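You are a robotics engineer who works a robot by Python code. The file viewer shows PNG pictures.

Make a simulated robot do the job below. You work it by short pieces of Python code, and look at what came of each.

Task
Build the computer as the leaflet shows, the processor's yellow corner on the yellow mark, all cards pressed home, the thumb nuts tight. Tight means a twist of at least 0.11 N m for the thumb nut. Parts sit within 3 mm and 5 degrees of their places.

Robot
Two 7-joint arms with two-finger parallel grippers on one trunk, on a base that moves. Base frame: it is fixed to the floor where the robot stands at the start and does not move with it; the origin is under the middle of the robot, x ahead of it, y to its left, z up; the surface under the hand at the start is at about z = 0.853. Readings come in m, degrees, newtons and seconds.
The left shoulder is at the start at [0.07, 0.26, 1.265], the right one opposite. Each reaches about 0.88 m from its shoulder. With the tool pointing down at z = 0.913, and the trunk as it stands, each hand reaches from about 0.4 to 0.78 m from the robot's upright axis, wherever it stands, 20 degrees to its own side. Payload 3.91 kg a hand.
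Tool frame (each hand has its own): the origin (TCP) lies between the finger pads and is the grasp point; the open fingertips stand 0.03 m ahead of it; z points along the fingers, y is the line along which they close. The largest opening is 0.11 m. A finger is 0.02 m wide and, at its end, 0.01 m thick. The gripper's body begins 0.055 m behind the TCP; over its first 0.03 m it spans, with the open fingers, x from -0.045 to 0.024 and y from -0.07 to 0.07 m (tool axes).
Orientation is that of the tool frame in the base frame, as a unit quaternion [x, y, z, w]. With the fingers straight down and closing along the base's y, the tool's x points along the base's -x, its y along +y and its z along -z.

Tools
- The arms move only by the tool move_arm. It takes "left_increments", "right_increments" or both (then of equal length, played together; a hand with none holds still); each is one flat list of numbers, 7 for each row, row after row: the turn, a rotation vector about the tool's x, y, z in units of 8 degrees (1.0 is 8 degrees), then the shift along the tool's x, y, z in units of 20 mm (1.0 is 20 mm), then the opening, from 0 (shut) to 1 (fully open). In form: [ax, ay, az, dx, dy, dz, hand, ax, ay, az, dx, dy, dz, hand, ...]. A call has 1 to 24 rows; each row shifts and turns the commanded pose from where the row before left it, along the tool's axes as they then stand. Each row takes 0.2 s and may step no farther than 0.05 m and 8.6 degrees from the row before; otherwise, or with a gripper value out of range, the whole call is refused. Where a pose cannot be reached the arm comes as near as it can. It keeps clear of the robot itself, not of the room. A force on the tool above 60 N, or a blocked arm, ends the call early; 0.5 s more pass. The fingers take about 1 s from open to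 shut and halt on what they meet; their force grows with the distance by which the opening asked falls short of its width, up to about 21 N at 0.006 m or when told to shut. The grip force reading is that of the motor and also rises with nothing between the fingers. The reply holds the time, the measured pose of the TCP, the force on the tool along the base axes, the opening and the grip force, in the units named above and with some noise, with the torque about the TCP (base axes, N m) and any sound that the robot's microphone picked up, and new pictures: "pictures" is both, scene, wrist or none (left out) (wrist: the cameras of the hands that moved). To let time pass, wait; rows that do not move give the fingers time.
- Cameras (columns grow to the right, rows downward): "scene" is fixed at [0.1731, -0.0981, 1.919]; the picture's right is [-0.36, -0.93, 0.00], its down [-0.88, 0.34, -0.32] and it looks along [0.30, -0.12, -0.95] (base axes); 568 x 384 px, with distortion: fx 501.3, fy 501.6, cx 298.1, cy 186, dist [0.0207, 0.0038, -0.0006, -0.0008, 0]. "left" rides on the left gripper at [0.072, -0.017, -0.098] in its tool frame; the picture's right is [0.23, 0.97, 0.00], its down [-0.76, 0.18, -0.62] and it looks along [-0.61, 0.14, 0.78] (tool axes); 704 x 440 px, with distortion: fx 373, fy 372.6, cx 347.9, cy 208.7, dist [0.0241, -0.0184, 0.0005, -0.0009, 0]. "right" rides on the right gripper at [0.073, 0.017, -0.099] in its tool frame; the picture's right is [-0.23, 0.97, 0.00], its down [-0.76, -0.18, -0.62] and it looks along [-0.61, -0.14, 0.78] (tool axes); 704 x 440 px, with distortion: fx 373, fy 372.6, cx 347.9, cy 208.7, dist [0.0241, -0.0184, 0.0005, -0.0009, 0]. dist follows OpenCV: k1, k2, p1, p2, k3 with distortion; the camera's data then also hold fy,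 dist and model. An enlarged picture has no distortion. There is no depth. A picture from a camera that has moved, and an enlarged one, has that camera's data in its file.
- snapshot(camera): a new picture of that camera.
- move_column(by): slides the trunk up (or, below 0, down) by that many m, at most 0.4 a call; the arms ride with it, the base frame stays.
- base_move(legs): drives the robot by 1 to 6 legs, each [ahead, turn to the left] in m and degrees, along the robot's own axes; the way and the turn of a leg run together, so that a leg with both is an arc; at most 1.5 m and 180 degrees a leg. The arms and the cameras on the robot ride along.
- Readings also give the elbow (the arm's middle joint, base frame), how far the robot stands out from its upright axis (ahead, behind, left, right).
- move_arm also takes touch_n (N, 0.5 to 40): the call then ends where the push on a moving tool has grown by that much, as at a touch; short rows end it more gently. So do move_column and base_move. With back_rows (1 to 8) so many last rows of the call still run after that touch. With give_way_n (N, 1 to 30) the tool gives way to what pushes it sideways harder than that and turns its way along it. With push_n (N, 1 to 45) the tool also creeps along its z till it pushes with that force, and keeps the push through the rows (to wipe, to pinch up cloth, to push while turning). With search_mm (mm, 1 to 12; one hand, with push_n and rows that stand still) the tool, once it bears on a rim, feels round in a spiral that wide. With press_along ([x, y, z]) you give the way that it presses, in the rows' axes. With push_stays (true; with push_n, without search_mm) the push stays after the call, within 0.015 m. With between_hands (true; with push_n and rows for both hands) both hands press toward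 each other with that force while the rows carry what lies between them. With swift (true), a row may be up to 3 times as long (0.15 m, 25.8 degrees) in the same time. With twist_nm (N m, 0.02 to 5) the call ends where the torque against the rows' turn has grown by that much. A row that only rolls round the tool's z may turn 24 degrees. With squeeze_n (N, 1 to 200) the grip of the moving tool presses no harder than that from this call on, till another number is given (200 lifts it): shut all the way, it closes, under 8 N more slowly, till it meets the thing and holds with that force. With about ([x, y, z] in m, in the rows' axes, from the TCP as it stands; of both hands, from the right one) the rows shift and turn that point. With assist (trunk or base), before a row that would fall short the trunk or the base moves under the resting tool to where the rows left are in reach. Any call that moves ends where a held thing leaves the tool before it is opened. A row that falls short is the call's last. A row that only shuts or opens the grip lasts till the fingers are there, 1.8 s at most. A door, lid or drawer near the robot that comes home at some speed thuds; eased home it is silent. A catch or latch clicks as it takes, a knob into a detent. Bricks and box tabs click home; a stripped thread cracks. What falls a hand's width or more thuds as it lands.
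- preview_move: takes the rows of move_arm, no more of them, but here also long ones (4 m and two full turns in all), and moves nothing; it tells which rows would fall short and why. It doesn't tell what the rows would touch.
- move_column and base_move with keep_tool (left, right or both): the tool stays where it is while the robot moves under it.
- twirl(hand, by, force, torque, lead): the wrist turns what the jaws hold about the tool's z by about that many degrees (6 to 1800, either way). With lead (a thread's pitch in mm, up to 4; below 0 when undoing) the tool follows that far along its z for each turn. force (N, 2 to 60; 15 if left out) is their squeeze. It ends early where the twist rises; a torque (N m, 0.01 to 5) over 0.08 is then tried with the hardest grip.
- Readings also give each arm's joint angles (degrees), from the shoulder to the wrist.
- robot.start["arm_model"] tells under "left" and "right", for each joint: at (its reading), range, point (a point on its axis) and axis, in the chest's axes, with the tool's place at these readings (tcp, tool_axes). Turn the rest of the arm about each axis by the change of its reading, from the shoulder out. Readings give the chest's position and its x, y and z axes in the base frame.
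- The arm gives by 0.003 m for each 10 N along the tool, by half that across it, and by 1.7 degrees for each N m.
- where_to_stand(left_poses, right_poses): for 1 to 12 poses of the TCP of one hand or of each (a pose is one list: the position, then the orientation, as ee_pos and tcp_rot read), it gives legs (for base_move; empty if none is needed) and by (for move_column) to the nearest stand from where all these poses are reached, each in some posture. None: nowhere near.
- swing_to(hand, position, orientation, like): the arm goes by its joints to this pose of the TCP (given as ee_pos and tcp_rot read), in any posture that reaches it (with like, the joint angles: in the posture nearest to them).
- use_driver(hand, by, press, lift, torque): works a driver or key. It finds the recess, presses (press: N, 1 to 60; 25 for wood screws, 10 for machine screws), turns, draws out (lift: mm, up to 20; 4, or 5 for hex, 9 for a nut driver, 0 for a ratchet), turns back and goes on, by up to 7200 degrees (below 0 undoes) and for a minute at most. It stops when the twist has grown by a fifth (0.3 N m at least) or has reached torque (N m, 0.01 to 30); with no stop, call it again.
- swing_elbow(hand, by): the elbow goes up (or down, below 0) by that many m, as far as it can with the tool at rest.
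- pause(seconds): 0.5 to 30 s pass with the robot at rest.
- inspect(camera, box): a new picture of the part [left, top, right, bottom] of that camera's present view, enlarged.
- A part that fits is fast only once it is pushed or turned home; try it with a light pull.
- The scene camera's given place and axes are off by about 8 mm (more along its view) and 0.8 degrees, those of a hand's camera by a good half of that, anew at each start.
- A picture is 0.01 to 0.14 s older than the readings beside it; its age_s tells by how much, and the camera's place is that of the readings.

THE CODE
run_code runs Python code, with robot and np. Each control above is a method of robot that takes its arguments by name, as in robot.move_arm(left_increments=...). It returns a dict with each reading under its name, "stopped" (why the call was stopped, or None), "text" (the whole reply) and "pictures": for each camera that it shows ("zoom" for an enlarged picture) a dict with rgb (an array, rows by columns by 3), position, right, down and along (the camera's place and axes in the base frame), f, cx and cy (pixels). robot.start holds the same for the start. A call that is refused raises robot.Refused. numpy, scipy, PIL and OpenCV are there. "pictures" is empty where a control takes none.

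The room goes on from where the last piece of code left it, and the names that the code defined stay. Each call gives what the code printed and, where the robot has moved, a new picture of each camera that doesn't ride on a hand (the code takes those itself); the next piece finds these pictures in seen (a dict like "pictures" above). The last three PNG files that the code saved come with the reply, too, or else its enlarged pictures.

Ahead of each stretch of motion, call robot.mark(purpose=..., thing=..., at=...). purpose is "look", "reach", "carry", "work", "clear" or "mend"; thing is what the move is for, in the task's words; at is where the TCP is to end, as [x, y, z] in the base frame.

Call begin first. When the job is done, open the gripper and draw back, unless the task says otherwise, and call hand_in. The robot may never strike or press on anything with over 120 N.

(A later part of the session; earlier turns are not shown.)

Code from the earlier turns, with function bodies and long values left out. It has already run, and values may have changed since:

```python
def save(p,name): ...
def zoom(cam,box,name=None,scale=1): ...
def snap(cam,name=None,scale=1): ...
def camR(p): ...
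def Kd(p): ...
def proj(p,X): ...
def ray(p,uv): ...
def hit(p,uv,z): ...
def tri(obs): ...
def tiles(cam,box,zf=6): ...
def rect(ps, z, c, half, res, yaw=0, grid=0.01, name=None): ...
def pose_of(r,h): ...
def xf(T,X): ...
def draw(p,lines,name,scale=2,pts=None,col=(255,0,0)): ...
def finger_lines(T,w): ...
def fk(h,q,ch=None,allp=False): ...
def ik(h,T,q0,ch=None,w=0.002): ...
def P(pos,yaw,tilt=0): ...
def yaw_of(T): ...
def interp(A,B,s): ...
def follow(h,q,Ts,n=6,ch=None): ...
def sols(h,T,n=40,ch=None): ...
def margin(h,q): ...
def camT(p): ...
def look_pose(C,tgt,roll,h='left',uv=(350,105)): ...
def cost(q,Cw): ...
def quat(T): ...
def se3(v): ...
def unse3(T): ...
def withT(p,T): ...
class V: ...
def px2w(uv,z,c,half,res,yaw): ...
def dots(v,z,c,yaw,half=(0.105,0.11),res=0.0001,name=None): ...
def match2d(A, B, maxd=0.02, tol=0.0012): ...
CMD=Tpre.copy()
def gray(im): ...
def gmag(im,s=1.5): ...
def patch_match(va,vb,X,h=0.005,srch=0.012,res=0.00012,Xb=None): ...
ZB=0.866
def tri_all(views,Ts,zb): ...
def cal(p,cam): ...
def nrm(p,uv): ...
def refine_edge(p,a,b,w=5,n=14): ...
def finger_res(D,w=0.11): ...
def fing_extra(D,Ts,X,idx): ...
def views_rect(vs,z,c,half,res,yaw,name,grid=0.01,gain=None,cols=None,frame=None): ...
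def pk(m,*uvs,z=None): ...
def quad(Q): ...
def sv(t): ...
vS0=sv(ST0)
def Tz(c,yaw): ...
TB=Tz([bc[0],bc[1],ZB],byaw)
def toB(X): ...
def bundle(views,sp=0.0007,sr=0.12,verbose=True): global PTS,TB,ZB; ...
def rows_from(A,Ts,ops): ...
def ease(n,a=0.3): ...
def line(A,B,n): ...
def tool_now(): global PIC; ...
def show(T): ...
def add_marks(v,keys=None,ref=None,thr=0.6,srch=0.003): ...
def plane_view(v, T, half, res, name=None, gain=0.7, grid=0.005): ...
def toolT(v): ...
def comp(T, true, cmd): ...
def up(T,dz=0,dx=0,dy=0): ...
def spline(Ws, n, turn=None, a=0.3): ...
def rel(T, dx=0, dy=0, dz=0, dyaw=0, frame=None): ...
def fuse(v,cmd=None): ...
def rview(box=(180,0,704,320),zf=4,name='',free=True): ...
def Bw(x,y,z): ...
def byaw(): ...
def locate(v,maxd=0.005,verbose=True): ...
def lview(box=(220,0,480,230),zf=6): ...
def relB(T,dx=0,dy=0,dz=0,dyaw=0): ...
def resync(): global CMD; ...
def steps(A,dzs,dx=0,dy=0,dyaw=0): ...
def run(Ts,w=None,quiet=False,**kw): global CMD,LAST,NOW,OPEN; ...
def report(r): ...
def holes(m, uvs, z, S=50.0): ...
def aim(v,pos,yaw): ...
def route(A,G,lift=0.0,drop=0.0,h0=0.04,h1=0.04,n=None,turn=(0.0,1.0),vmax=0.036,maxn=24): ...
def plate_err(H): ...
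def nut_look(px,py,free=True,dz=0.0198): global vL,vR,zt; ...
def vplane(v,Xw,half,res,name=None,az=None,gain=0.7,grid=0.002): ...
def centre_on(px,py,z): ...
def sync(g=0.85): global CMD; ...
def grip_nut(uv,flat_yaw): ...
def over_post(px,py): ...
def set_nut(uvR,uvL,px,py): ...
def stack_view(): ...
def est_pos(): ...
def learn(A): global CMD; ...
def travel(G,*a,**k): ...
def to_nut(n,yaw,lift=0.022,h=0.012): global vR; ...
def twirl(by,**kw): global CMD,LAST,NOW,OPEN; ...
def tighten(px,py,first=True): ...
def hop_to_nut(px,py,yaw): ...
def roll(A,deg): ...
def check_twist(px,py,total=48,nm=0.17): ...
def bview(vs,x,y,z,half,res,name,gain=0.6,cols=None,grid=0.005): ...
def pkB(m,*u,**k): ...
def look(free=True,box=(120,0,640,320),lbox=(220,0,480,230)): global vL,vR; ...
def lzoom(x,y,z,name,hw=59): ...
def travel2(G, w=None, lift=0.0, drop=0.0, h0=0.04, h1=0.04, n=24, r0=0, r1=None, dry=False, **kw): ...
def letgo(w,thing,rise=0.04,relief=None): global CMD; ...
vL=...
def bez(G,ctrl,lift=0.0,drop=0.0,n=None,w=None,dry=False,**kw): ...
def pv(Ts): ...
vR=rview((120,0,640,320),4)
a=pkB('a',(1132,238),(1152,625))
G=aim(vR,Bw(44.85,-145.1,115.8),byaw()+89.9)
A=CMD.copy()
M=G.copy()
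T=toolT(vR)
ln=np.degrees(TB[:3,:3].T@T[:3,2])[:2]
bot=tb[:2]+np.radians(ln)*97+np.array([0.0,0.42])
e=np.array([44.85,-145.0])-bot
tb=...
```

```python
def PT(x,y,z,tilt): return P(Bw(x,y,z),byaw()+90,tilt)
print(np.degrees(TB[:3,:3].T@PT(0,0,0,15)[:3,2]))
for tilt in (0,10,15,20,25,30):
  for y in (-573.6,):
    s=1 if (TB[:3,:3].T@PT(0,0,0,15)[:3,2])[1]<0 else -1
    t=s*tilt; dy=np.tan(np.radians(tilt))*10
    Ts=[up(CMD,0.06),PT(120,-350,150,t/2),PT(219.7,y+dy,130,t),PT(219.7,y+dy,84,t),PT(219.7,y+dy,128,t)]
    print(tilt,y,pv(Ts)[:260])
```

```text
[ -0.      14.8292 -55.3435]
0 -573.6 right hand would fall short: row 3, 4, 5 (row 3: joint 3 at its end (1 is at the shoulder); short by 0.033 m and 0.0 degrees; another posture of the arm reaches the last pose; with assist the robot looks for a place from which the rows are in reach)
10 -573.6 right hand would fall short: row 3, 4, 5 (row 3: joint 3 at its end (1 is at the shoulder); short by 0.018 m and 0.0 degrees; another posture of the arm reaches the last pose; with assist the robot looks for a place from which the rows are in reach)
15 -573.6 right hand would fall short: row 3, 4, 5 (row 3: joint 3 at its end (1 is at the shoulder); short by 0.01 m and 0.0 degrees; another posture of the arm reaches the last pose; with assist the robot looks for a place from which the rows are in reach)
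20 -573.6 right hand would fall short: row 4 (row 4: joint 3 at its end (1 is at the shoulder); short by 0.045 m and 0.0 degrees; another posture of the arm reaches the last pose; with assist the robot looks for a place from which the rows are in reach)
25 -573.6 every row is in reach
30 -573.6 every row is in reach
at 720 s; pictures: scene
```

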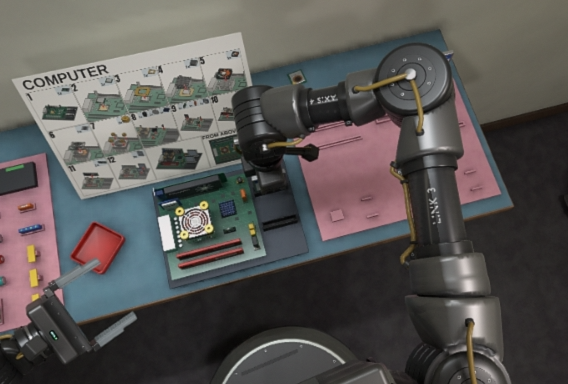

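```python
for tilt in (25,28,30):
    t=-tilt; y=-573.6+7
    Ts=[up(CMD,0.06),PT(120,-350,150,t/2),PT(223,y-3,130,t),PT(223,y-3,82,t),PT(223,y-3,130,t),PT(60,-350,145,t),PT(-35,-138,130,t),PT(-35,-138,75,t),PT(-35,-138,150,t)]
    print(tilt,pv(Ts)[:300])
```

```text
25 right hand would fall short: row 4, 5 (row 4: joint 3 at its end (1 is at the shoulder); short by 0.036 m and 0.0 degrees; another posture of the arm reaches the last pose; with assist the robot looks for a place from which the rows are in reach)
28 right hand would fall short: row 4 (row 4: joint 3 at its end (1 is at the shoulder); short by 0.023 m and 0.0 degrees; another posture of the arm reaches the last pose; with assist the robot looks for a place from which the rows are in reach)
30 right hand would fall short: row 4 (row 4: joint 3 at its end (1 is at the shoulder); short by 0.012 m and 0.0 degrees; another posture of the arm reaches the last pose; with assist the robot looks for a place from which the rows are in reach)
at 720 s; pictures: scene
```

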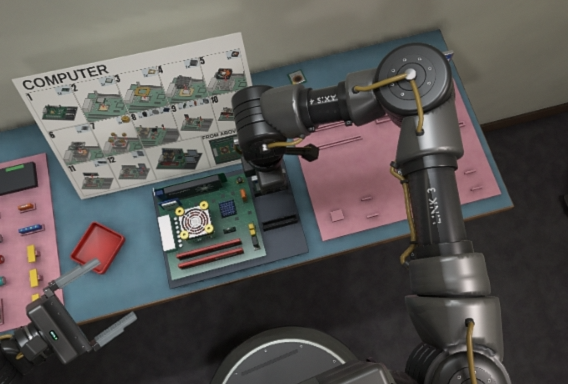

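```python
def PE(x,y,z,tilt): return P(Bw(x,y,z),byaw()+180,tilt)
print(np.degrees(TB[:3,:3].T@PE(0,0,0,-15)[:3,2]))
for tilt in (10,15,20,25,30):
  for mg in (0,10):
    t=-tilt; y=-573.6-mg*0.4; x=219.7-np.tan(np.radians(tilt))*15+mg
    Ts=[up(CMD,0.06),P(Bw(120,-350,150),byaw()+135,t/2),PE(x,y,132,t),PE(x,y,82,t),PE(x,y,132,t),PE(60,-350,145,t),PE(-40,-145,130,t),PE(-40,-145,75,t),PE(-40,-145,150,t)]
    print(tilt,mg,pv(Ts)[:150])
```

```text
[ 14.8292   0.     -55.3435]
10 0 every row is in reach
10 10 every row is in reach
15 0 every row is in reach
15 10 every row is in reach
20 0 every row is in reach
20 10 every row is in reach
25 0 every row is in reach
25 10 every row is in reach
30 0 every row is in reach
30 10 every row is in reach
at 720 s; pictures: scene
```

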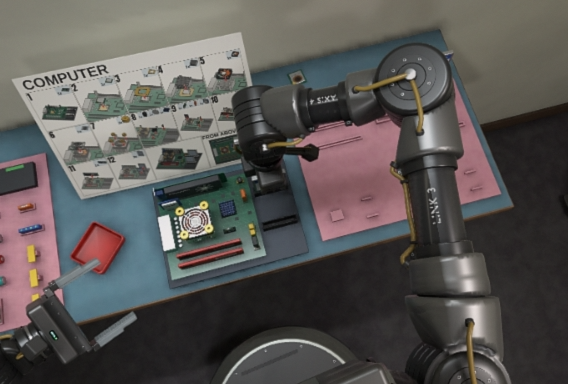

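```python
r=letgo(0.019,'drive',relief=0.009)
G=PE(215.8,-573.6,128,-15)
robot.mark(purpose='reach',thing='drive',at=[float(x) for x in G[:3,3]])
r=bez(G,[(45,-145,160),(90,-330,150),(212,-570,160)],lift=0.038,drop=0.004,w=0.09,n=21)
if r:
    vR=rview((100,0,620,320),4); tb=toB(toolT(vR)[:3,3])*1000; print(tb, yaw_of(toolT(vR))-byaw(), np.degrees(np.arcsin(TB[:3,:3].T@toolT(vR)[:3,2]))[:2])
    bview([vR,vS0],219.7,-573.6,85.8,(14,55),0.08,'a.png',cols=1)
    snap('right','b.png',1.5)
```

```text
t 721.8 | 
  cmd [ 511.99 -165.43  956.88] yaw 83.17 lean [-0.19  0.22]
  now [ 510.68 -166.58  957.17] yaw 83.20 lean [-0.08  0.08] read [0.5111, -0.1679, 0.9569]
  F [0.2, -1.0, -0.1] M [-0.01, -0.03, 0.0] w 0.0191 grip 0.0 q [ 100.   21. -115.  102.  -68.    5.   87.] chest z 1.2577
t 726.8 | 
  cmd [ 630.79 -611.17  996.95] yaw 173.23 lean [14.73 -1.75]
  now [ 630.45 -612.35  998.47] yaw 173.13 lean [15.05 -1.94] read [0.6284, -0.6121, 0.9983]
  F [0.6, -0.1, -0.1] M [-0.01, -0.04, -0.02] w 0.0898 grip 0.1 q [ 100.   50. -123.   50.  -59.   18.  -77.] chest z 1.2662
[ 214.0577 -574.7392  129.308 ] 179.89400766500265 [15.3537 -0.1525]
at 727 s; pictures: scene, a.png, b.png
```

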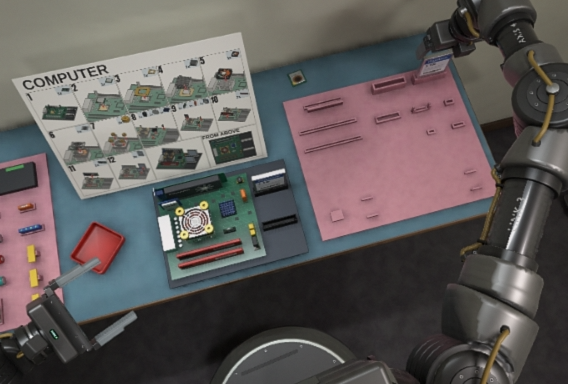

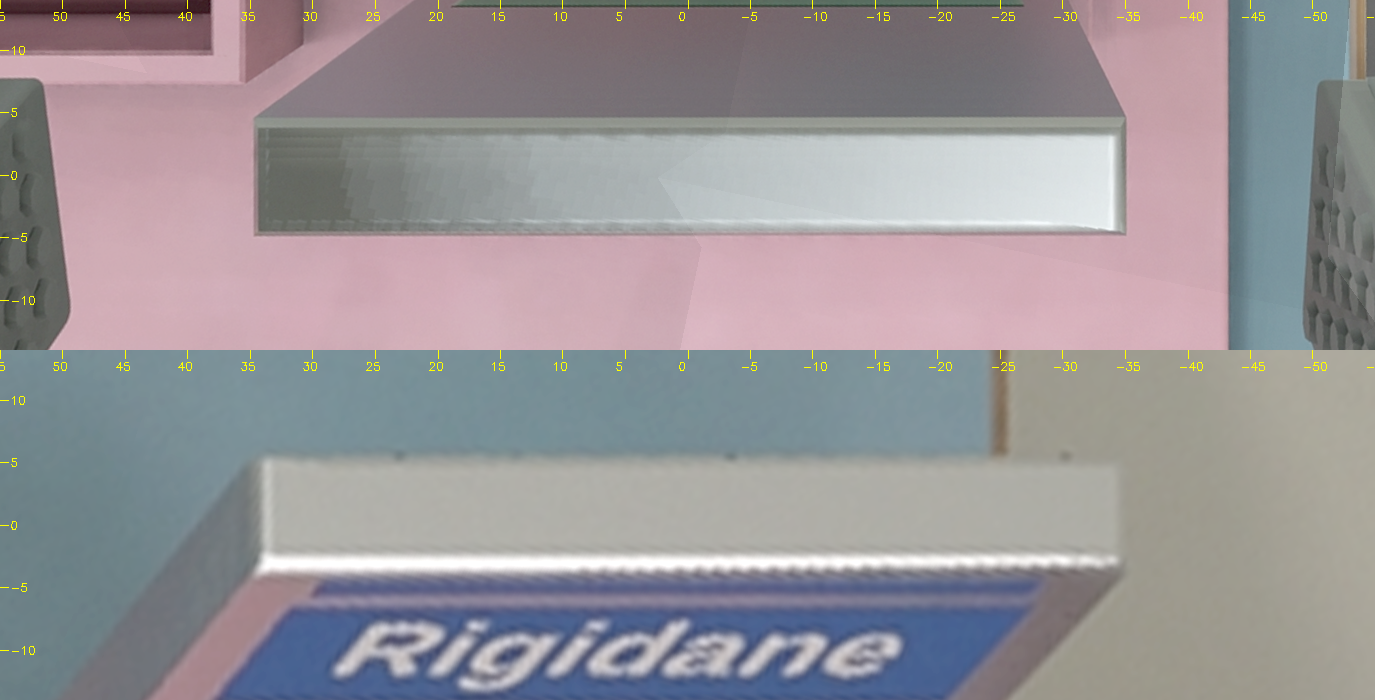

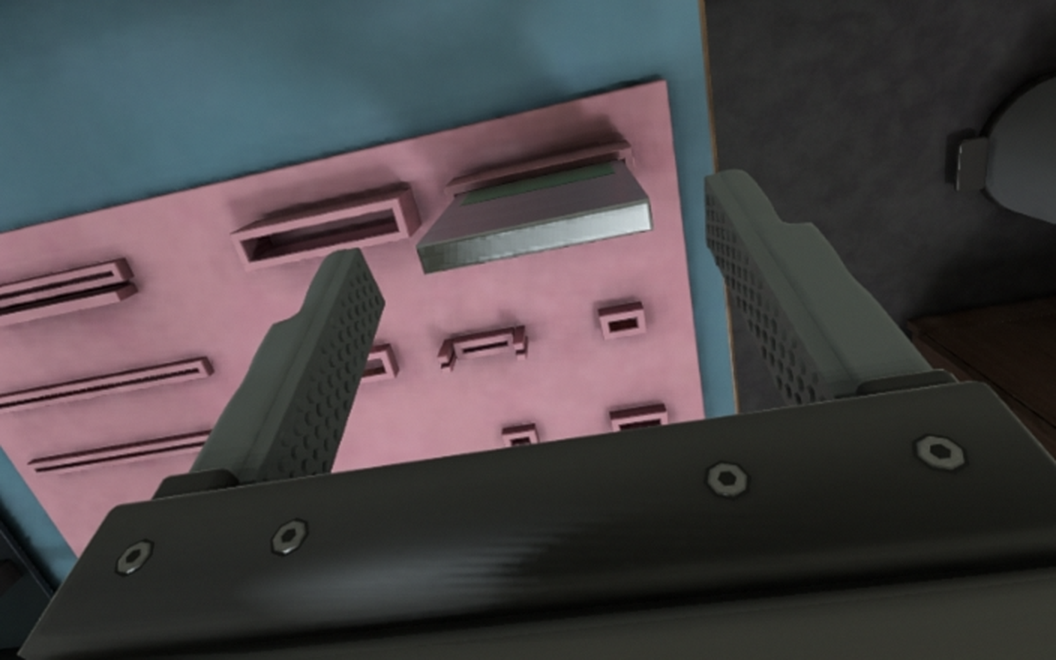

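```python
G=comp(PE(215.8,-573.8,84,-15),toolT(vR),CMD)
M=G.copy(); M[2,3]=CMD[2,3]-0.011
r=run([interp(CMD,M,0.5),M,interp(M,G,0.3),interp(M,G,0.62),interp(M,G,0.87),G],w=[0.089,0.087,0.085,0.083,0.081,0.079])
vR=rview((100,0,620,320),4); tb=toB(toolT(vR)[:3,3])*1000; print(tb, yaw_of(toolT(vR))-byaw(), np.degrees(np.arcsin(TB[:3,:3].T@toolT(vR)[:3,2]))[:2])
bview([vR],tb[0],tb[1],85.8,(18,55),0.08,'a.png',cols=1)
```

```text
t 728.8 | 
  cmd [ 630.95 -611.28  952.82] yaw 173.16 lean [14.52 -1.71]
  now [ 632.18 -611.8   953.26] yaw 173.57 lean [14.29 -1.56] read [0.6319, -0.6114, 0.953]
  F [0.2, 0.2, 0.2] M [-0.01, -0.03, 0.0] w 0.0787 grip 0.0 q [  94.   48. -122.   46.  -54.   19.  -77.] chest z 1.2662
[ 216.6134 -573.7392   84.0165] 180.33878188304135 [14.5339  0.1318]
at 729 s; pictures: scene, a.png
```

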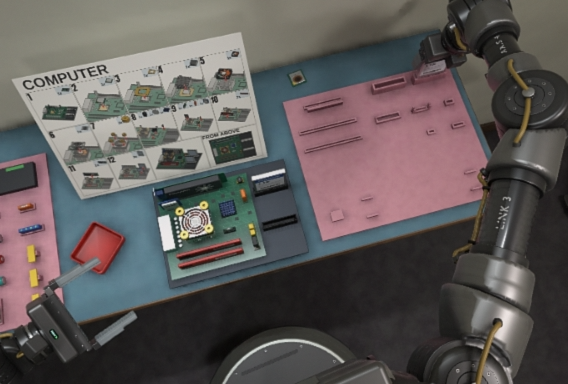

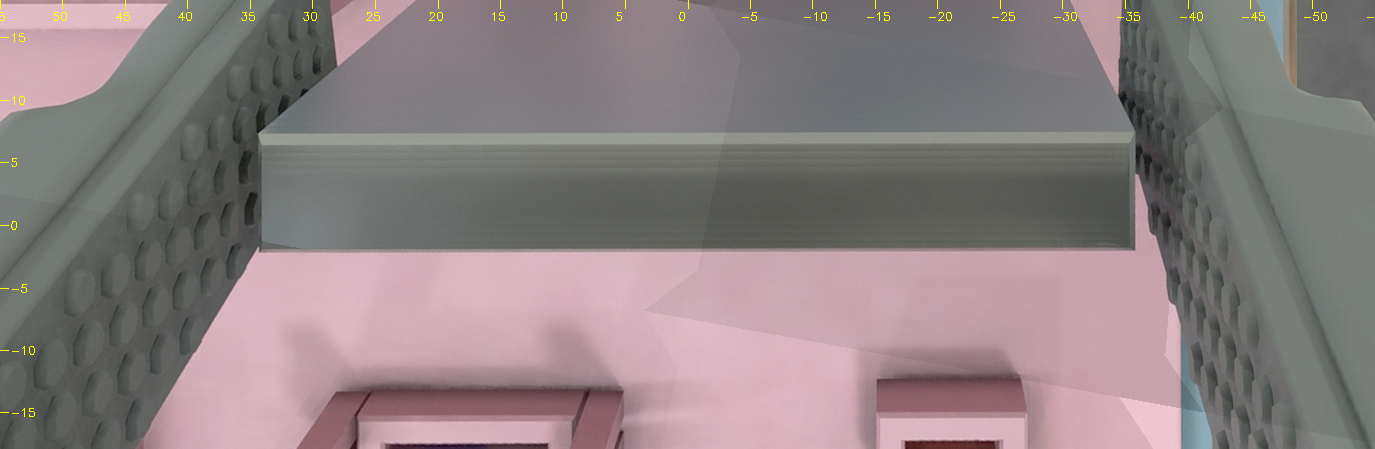

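```python
r=run([relB(CMD,0,-0.5,0,-0.15)],w=0.074,quiet=True); r=run([CMD.copy()],w=0.0)
ok=0.066<r['right_gripper_width']<0.072
if ok:
    G=PE(-37.7,-145,124,-14.55)
    robot.mark(purpose='carry',thing='drive',at=[float(x) for x in G[:3,3]])
    r=run(steps(CMD,[-2,-4,-7,-10,-12]),touch_n=12)
    if not r['stopped']:
        r=bez(G,[(216,-573,150),(-30,-420,145),(-38,-260,145),(-37.7,-145,152)],lift=0.008,drop=0.006,n=22)
        if r:
            tb=look(box=(100,0,620,320),lbox=(300,0,600,260)); bview([vR,vL],-35,-145,tb[2]-97.5,(16,46),0.07,'a.png',cols=1); bview([vR],-35,-145,tb[2]+1.8,(16,46),0.07,'b.png',cols=1); snap('right','c.png',1.5)
```

```text
t 730.1 | 
  cmd [ 630.89 -611.77  952.82] yaw 173.01 lean [14.52 -1.75]
  now [ 632.49 -611.3   953.38] yaw 173.20 lean [14.3  -1.82] read [0.6311, -0.6111, 0.9533]
  F [0.1, -0.6, 0.3] M [-0.03, 0.0, -0.02] w 0.0694 grip 20.7 q [  94.   48. -122.   45.  -54.   19.  -77.] chest z 1.2662
t 732.1 | 
  cmd [ 630.89 -611.77  987.82] yaw 173.01 lean [14.52 -1.75]
  now [ 631.56 -613.22  989.43] yaw 173.15 lean [14.38 -1.81] read [0.6318, -0.6114, 0.9876]
  F [1.2, -0.1, -1.2] M [0.01, -0.01, -0.03] w 0.0694 grip 21.1 q [  98.   48. -123.   47.  -58.   19.  -78.] chest z 1.2662
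t 737.0 | 
  cmd [ 429.54 -155.69  992.95] yaw 173.23 lean [14.29 -1.7 ]
  now [ 429.89 -156.49  993.31] yaw 173.06 lean [14.42 -1.79] read [0.4295, -0.1568, 0.9926]
  F [-0.3, 0.8, -0.5] M [0.03, -0.03, 0.05] w 0.0694 grip 20.3 q [ 108.   16. -119.  132.  -68.  -15.   29.] chest z 1.2637
R160 dots 82 of 98 rms 0.044 shift [ 0.65  0.52 -0.05] rot [-0.04   0.044  0.09 ]
L160 dots 79 of 87 rms 0.055 shift [-0.44  0.55 -0.08] rot [ 0.052  0.065 -0.013]
tool in board [ -37.09 -145.41  123.8 ] yaw to board 179.93 lean [14.5 -0.1]
at 737 s; pictures: scene, a.png, b.png, c.png
```

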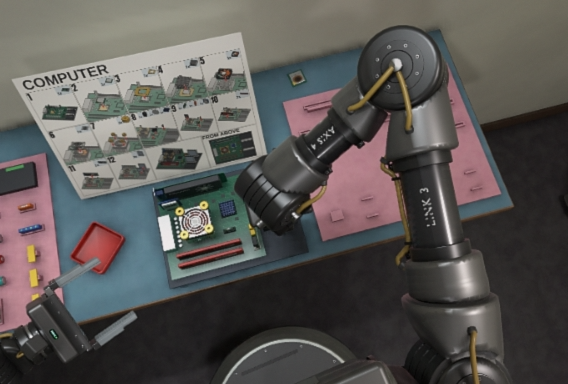

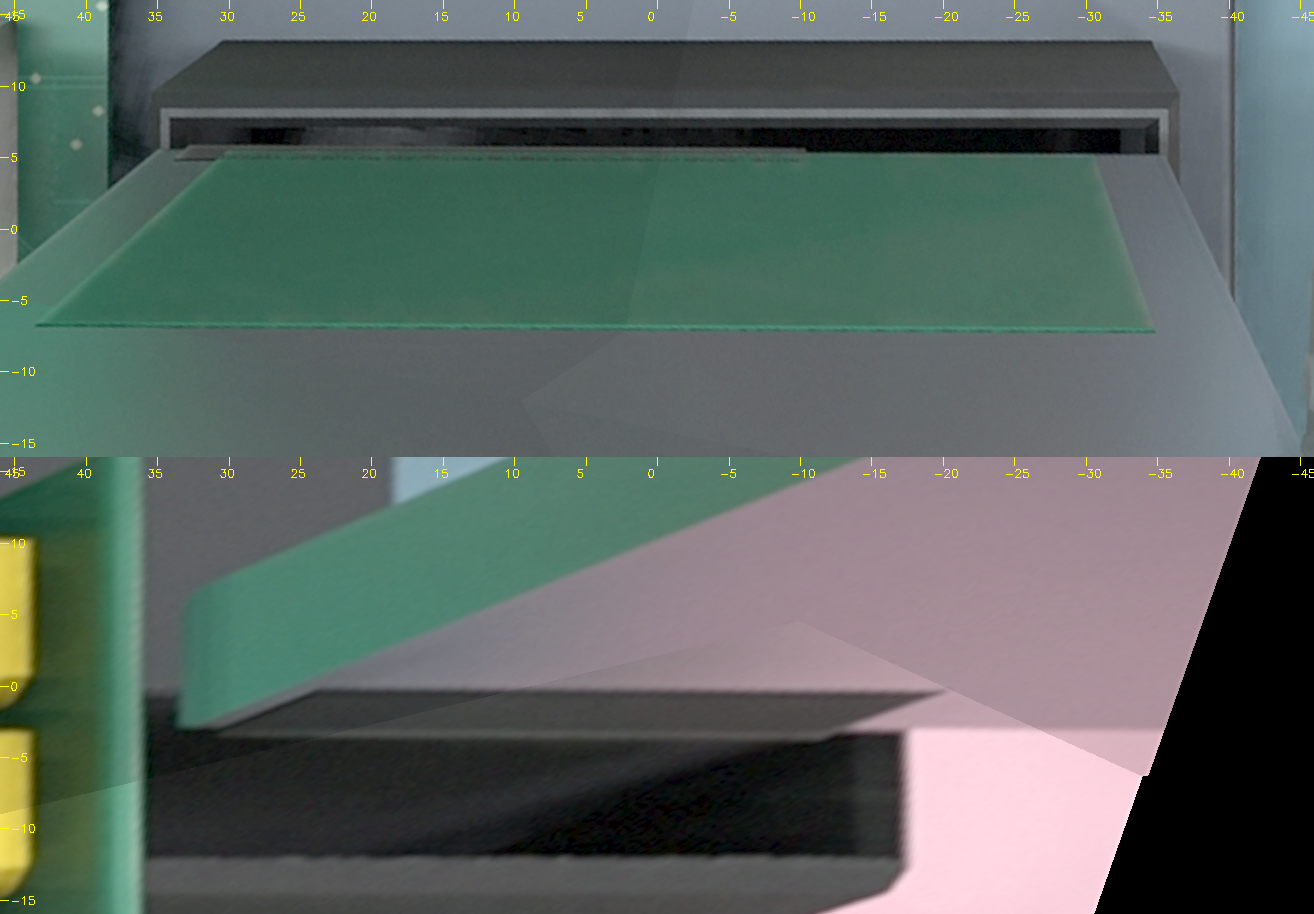

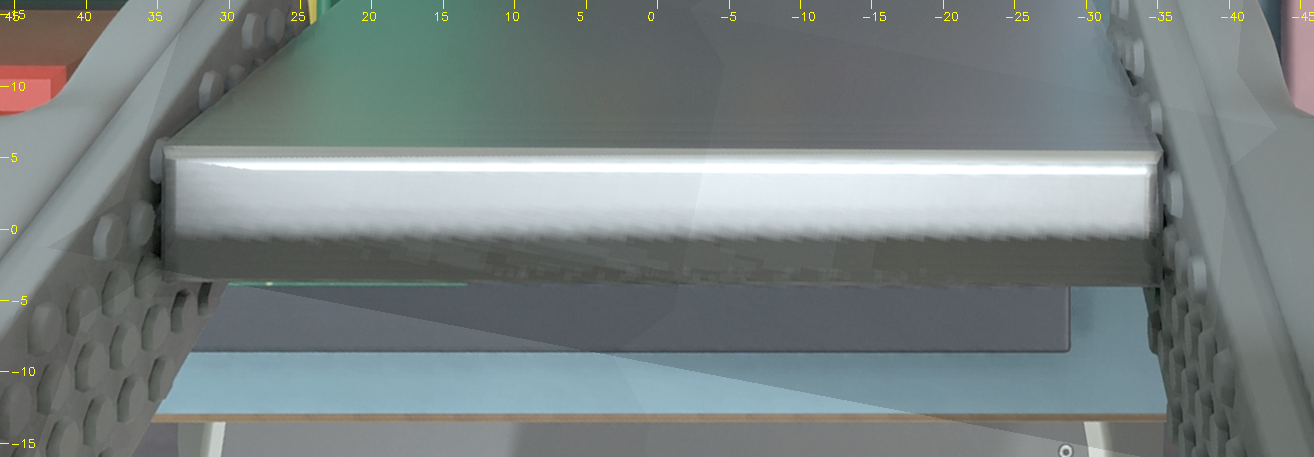

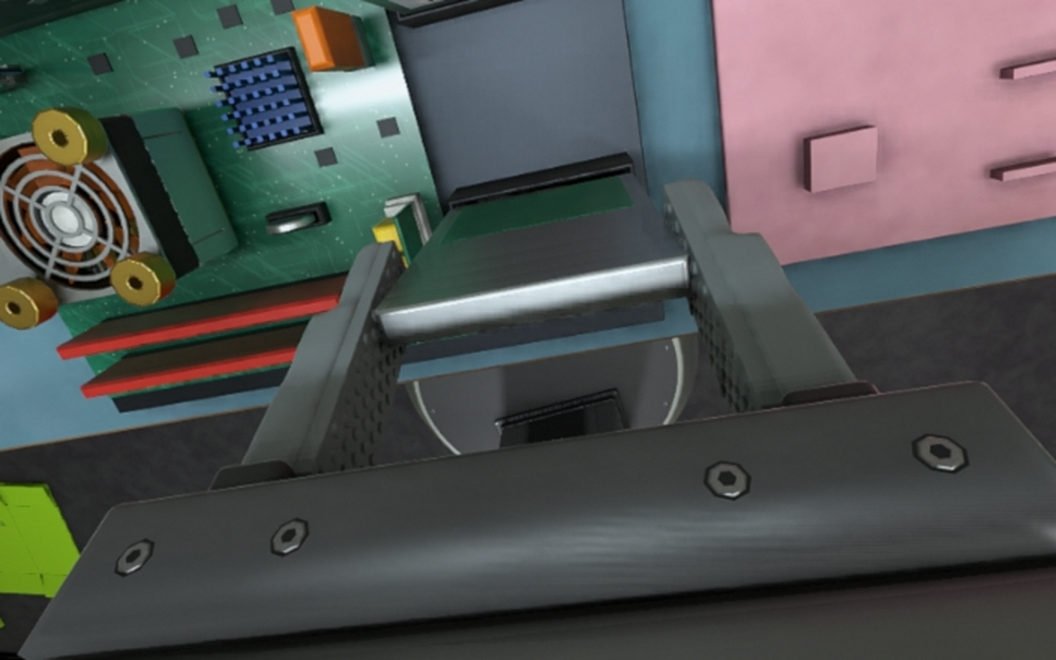

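```python
print(pkB('a',(167,150),(187,595)))
A=CMD.copy(); r=run([relB(A,-0.4,0.3,-3.5,0.15),relB(A,-0.7,0.45,-7,0.3),relB(A,-0.7,0.45,-8.8,0.3)])
tb=look(box=(100,0,620,320),lbox=(300,0,600,260)); bview([vR,vL],-35,-145,tb[2]-96.8,(16,46),0.07,'a.png',cols=1)
```

```text
[ -29.277  -110.8396   27.0746]
t 737.9 | 
  cmd [ 428.92 -155.68  984.04] yaw 173.54 lean [14.33 -1.61]
  now [ 427.79 -154.52  983.84] yaw 173.69 lean [14.36 -1.73] read [0.4286, -0.1551, 0.9842]
  F [0.8, 0.1, -0.9] M [0.01, -0.01, -0.04] w 0.0694 grip 21.4 q [ 107.   16. -119.  132.  -68.  -16.   28.] chest z 1.2637
R161 dots 79 of 97 rms 0.037 shift [ 0.12  0.47 -0.49] rot [ 0.051 -0.022 -0.005]
L161 dots 77 of 85 rms 0.049 shift [-0.44  0.46 -0.07] rot [ 0.054  0.056 -0.014]
tool in board [ -38.57 -144.08  114.65] yaw to board 180.44 lean [14.48  0.03]
at 738 s; pictures: scene, a.png
```

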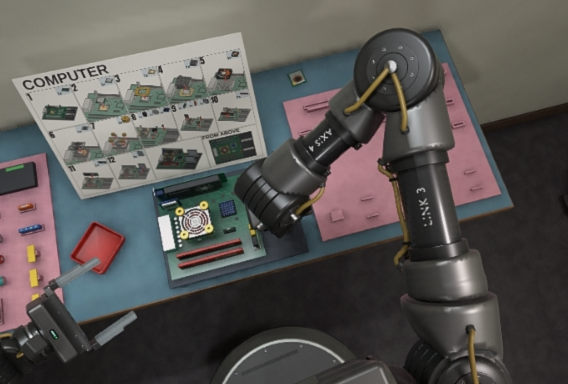

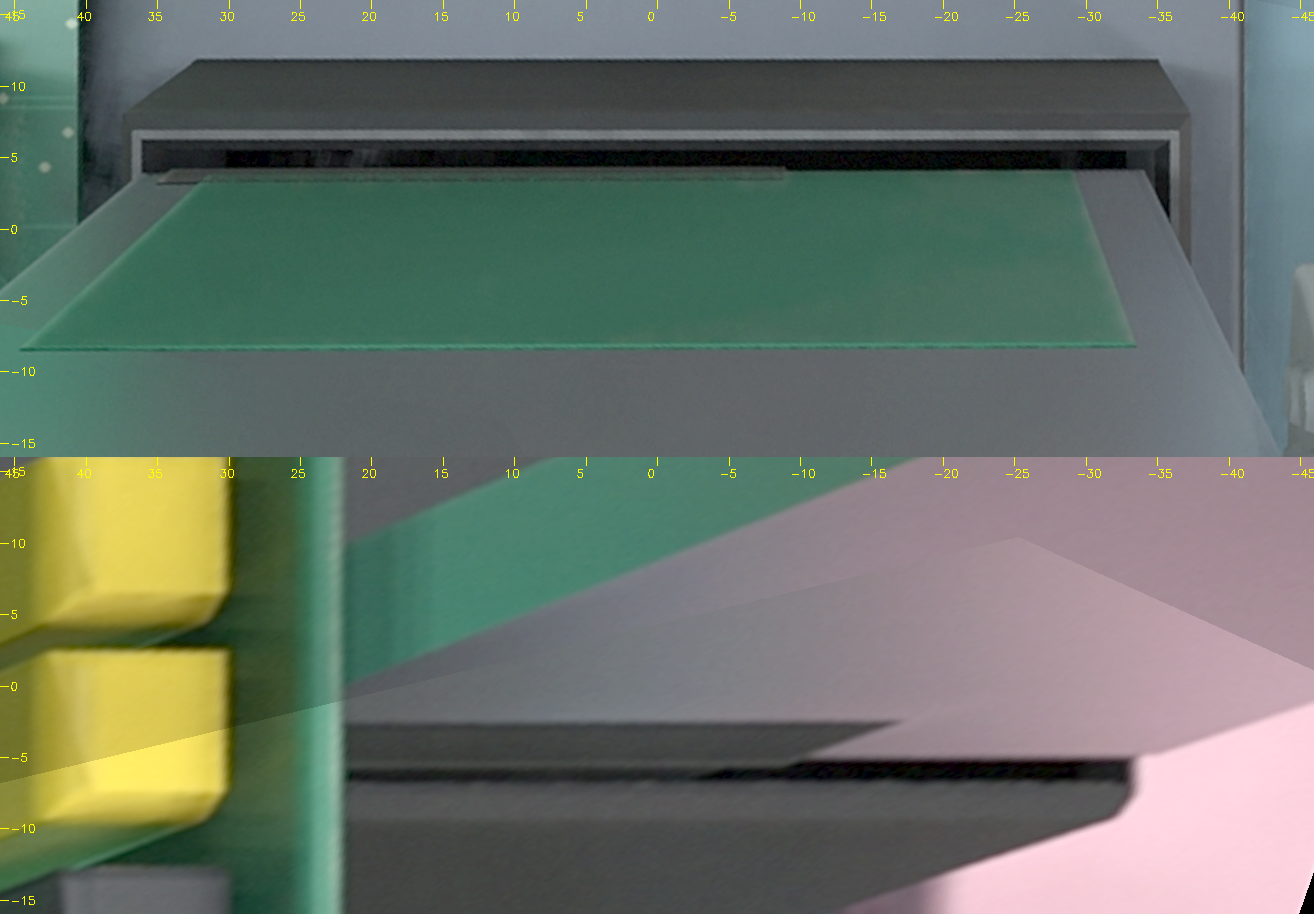

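```python
t0=tb.copy(); l0=np.arcsin(TB[:3,:3].T@toolT(vR)[:3,2])[:2]
r=run([relB(CMD,0.5,-0.6,-0.5,-0.15)])
tb=look(box=(100,0,620,320),lbox=(300,0,600,260)); l1=np.arcsin(TB[:3,:3].T@toolT(vR)[:3,2])[:2]
bot=np.array([-35.7,-144.2])+(tb-t0)[:2]+(l1-l0)*97; e=np.array([-35.1,-145.0])-bot; print('bottom',bot,'err',e)
bview([vR,vL],-35,-145,tb[2]-96.8,(16,46),0.07,'a.png',cols=1)
if np.abs(e).max()<0.7:
    robot.mark(purpose='work',thing='drive',at=[float(x) for x in relB(CMD,e[0],e[1],-27)[:3,3]])
    r=run(steps(CMD,[1.2,1.5,2,3,4,4,4,3,2.5,2,1.8,1.5,1.5,1.2,1.2,1,1],dx=e[0]*0.7,dy=e[1]*0.7),touch_n=26)
    tb=look(free=False,box=(100,0,620,320),lbox=(300,0,600,260))
    bview([vR],-35,-145,90,(16,46),0.07,'b.png',cols=1)
```

```text
t 738.3 | 
  cmd [ 429.34 -156.34  983.54] yaw 173.39 lean [14.33 -1.65]
  now [ 429.24 -156.15  983.47] yaw 173.64 lean [14.38 -1.6 ] read [0.4284, -0.1573, 0.9824]
  F [0.2, -1.0, -0.7] M [0.0, -0.03, 0.0] w 0.0694 grip 20.9 q [ 107.   16. -119.  132.  -68.  -16.   28.] chest z 1.2636
R162 dots 80 of 93 rms 0.04 shift [0.73 0.89 0.02] rot [-0.038 -0.013 -0.   ]
L162 dots 78 of 88 rms 0.057 shift [-0.43  0.45 -0.04] rot [ 0.054  0.062 -0.011]
tool in board [ -37.59 -145.29  114.01] yaw to board 180.42 lean [14.49  0.07]
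bottom [ -34.7044 -145.3321] err [-0.3956  0.3321]
t 742.1 | heard: snap
  cmd [ 429.1  -156.08  947.14] yaw 173.39 lean [14.33 -1.65]
  now [ 428.68 -154.92  953.42] yaw 173.54 lean [14.82 -1.65] read [0.4282, -0.1552, 0.9546]
  F [-0.4, -3.0, 20.0] M [-0.1, -0.05, -0.06] w 0.0699 grip 21.1 q [ 102.   16. -121.  130.  -68.  -21.   27.] chest z 1.2636
R163 dots 71 of 82 rms 0.039 shift [ 0.86 -0.15 -0.42] rot [-0.064 -0.031  0.045]
L163 dots 78 of 86 rms 0.063 shift [-0.63  0.07 -0.04] rot [ 0.097 -0.026  0.063]
tool in board [ -38.06 -144.81   84.94] yaw to board 180.36 lean [14.95  0.06]
at 742 s; pictures: scene, a.png, b.png
```

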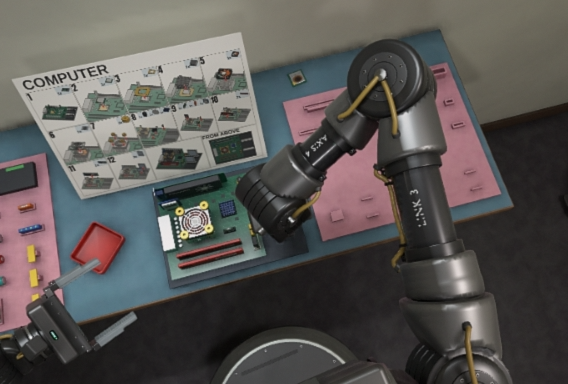

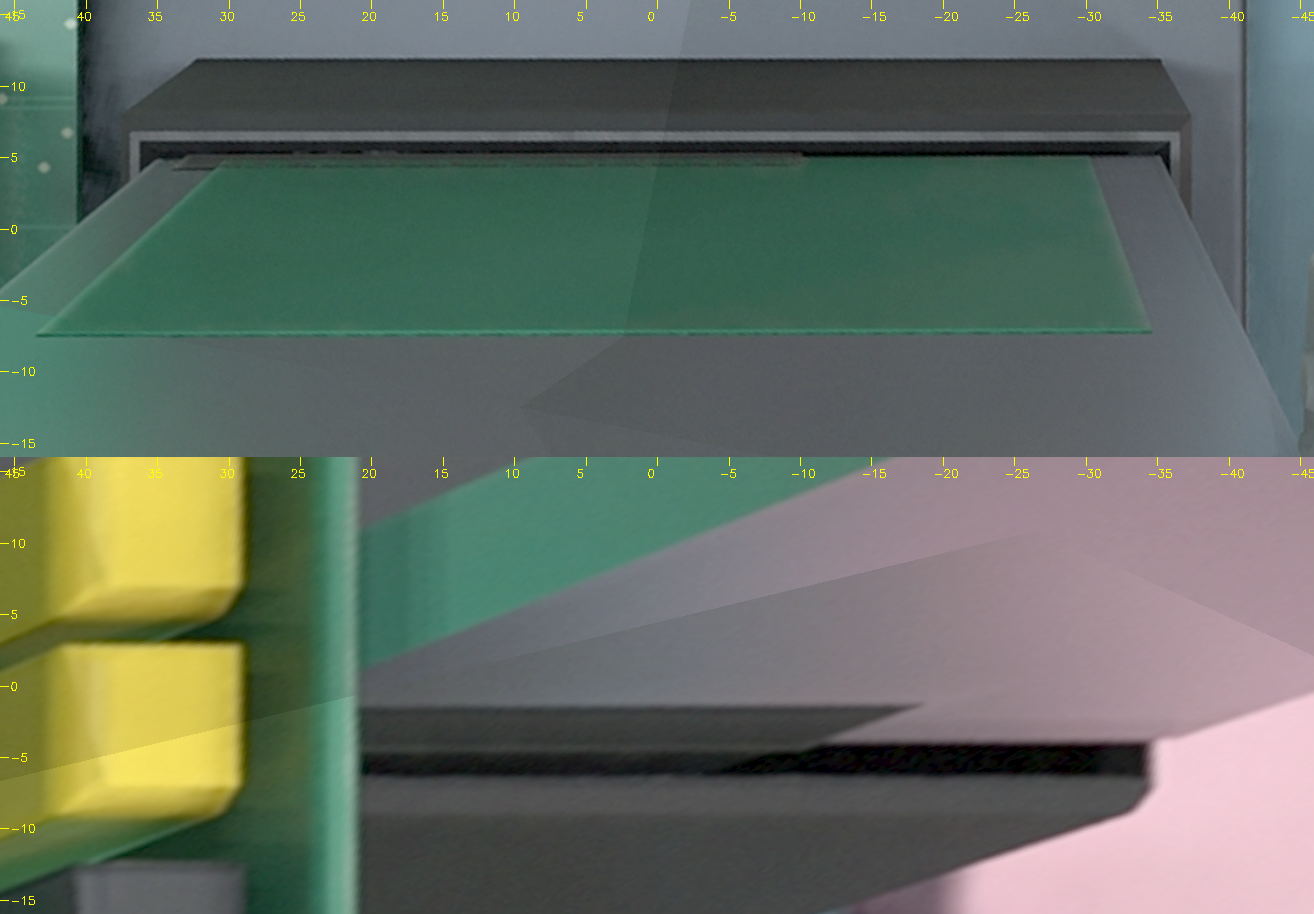

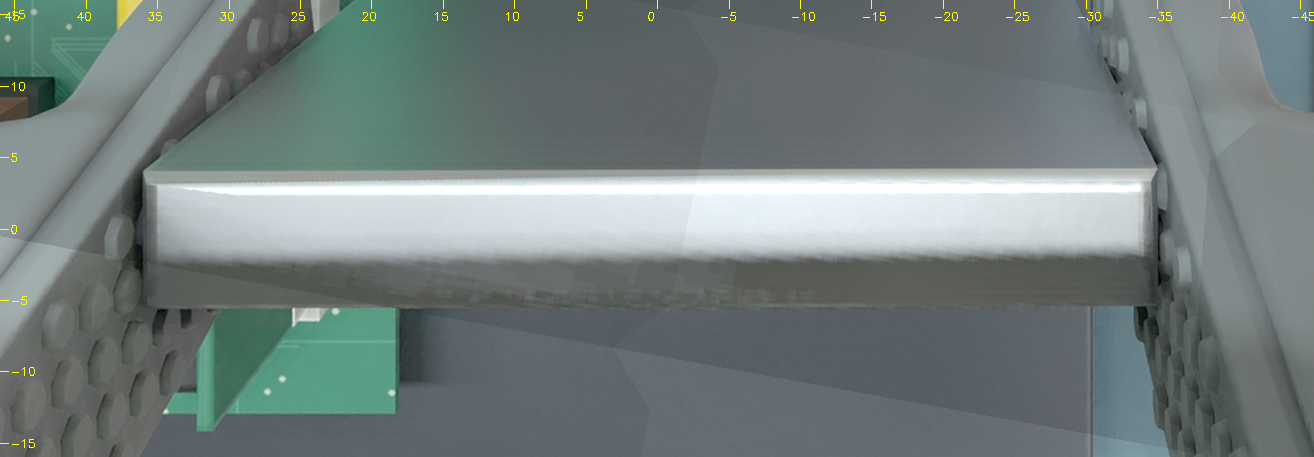

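```python
vL=lview((300,0,660,260))
vplane(vL,Bw(-39.9,-145,35),(0.035,0.05),0.0001,'a.png',az=byaw()+180,grid=0.005)
vplane(vL,Bw(40.1,-145,35),(0.035,0.05),0.0001,'b.png',az=byaw()+180,grid=0.005)
snap('left','c.png',1.5)
```

```text
L163 dots 78 of 87 rms 0.057 shift [-0.61  0.1   0.01] rot [ 0.1   -0.02   0.061]
at 742 s; pictures: a.png, b.png, c.png
```

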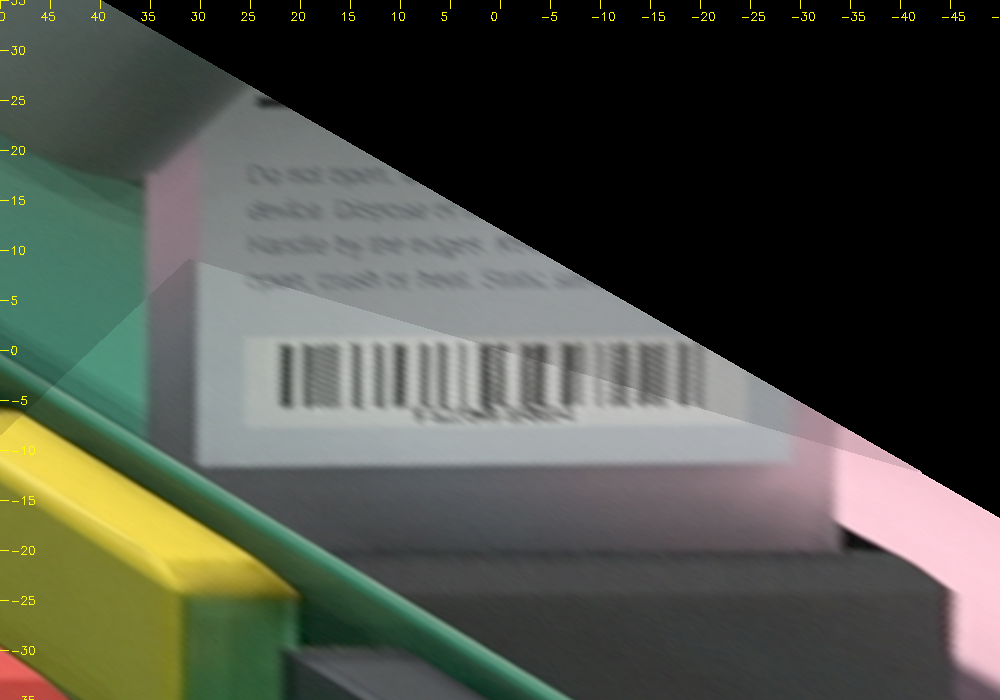

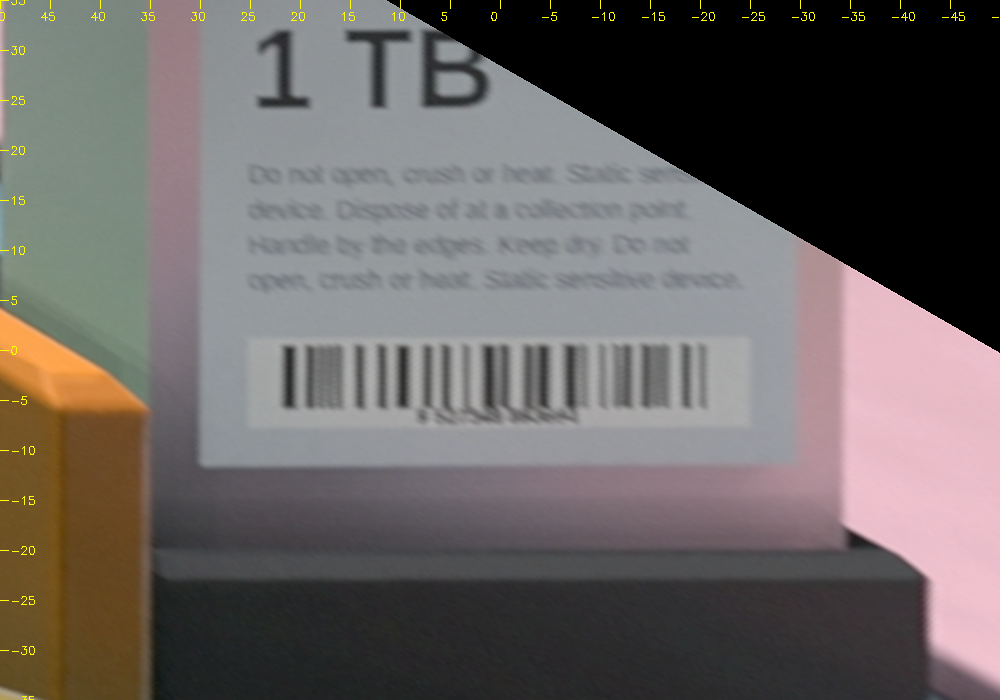

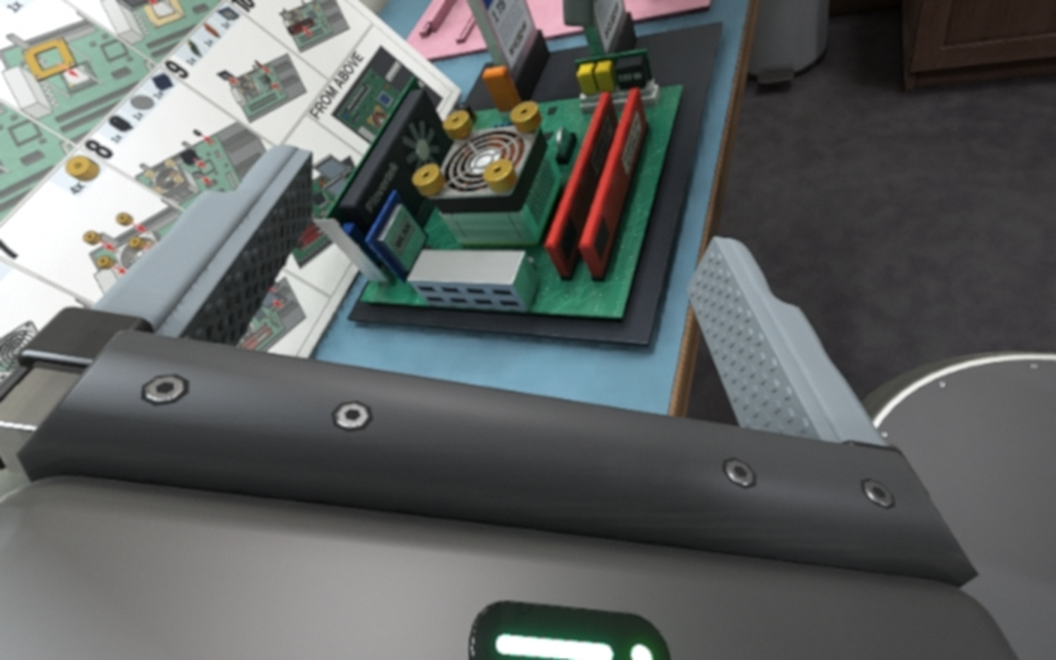

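```python
r=letgo(0.086,'drive',rise=0.05,relief=0.007)
G=PE(-60,-330,210,-14.5)
robot.mark(purpose='clear',thing='computer',at=[float(x) for x in G[:3,3]])
r=bez(G,[(-38,-145,185),(-50,-240,210)],lift=0.045,drop=0.0,w=0.11,n=11)
vF=sv(tiles('scene',(140,150,320,300),6)); vL=lview((220,0,520,260))
bview([vF],0,-40,30,(125,165),0.24,'a.png',grid=0.02)
zoom('left',(200,0,490,240),'b.png',2)
zoom('scene',(140,125,268,185),'c.png',2)
```

```text
t 743.3 | 
  cmd [ 429.1  -156.08  954.14] yaw 173.39 lean [14.33 -1.65]
  now [ 429.89 -156.17  953.51] yaw 173.54 lean [14.49 -1.57] read [0.4296, -0.1558, 0.9534]
  F [-1.1, -0.2, 0.3] M [0.01, -0.01, 0.0] w 0.0857 grip 0.0 q [ 102.   16. -121.  130.  -68.  -20.   27.] chest z 1.2637
PREVIEW right hand would fall short: row 9, 10 (row 9: joint 3, 4 at its end (1 is at the shoulder); short by 0.03 m and 0.0 degrees; the last pose is in reach with the trunk moved by -0.05 m; with assist the robot looks for a place from which the rows are in reach)
[[ -38.1 -145.4   93.7  173.4   86. ]
 [ -38.1 -145.4  114.3  173.4   86. ]
 [ -38.3 -147.3  143.3  173.4   86.4]
 [ -40.3 -163.3  167.6  173.4   91.4]
 [ -43.3 -187.7  183.7  173.3   96.3]
 [ -46.6 -214.9  194.5  173.3  101.3]
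 [ -50.  -243.3  201.7  173.3  106.3]
 [ -53.4 -272.2  206.5  173.3  110. ]
 [ -56.7 -301.1  209.1  173.3  110. ]
 [ -59.1 -321.6  209.9  173.2  110. ]
 [ -60.  -330.   210.   173.2  110. ]]
L165 dots 97 of 109 rms 0.059 shift [-1.01  0.51  0.73] rot [ 0.069 -0.004  0.088]
at 743 s; pictures: scene, a.png, b.png, c.png
```

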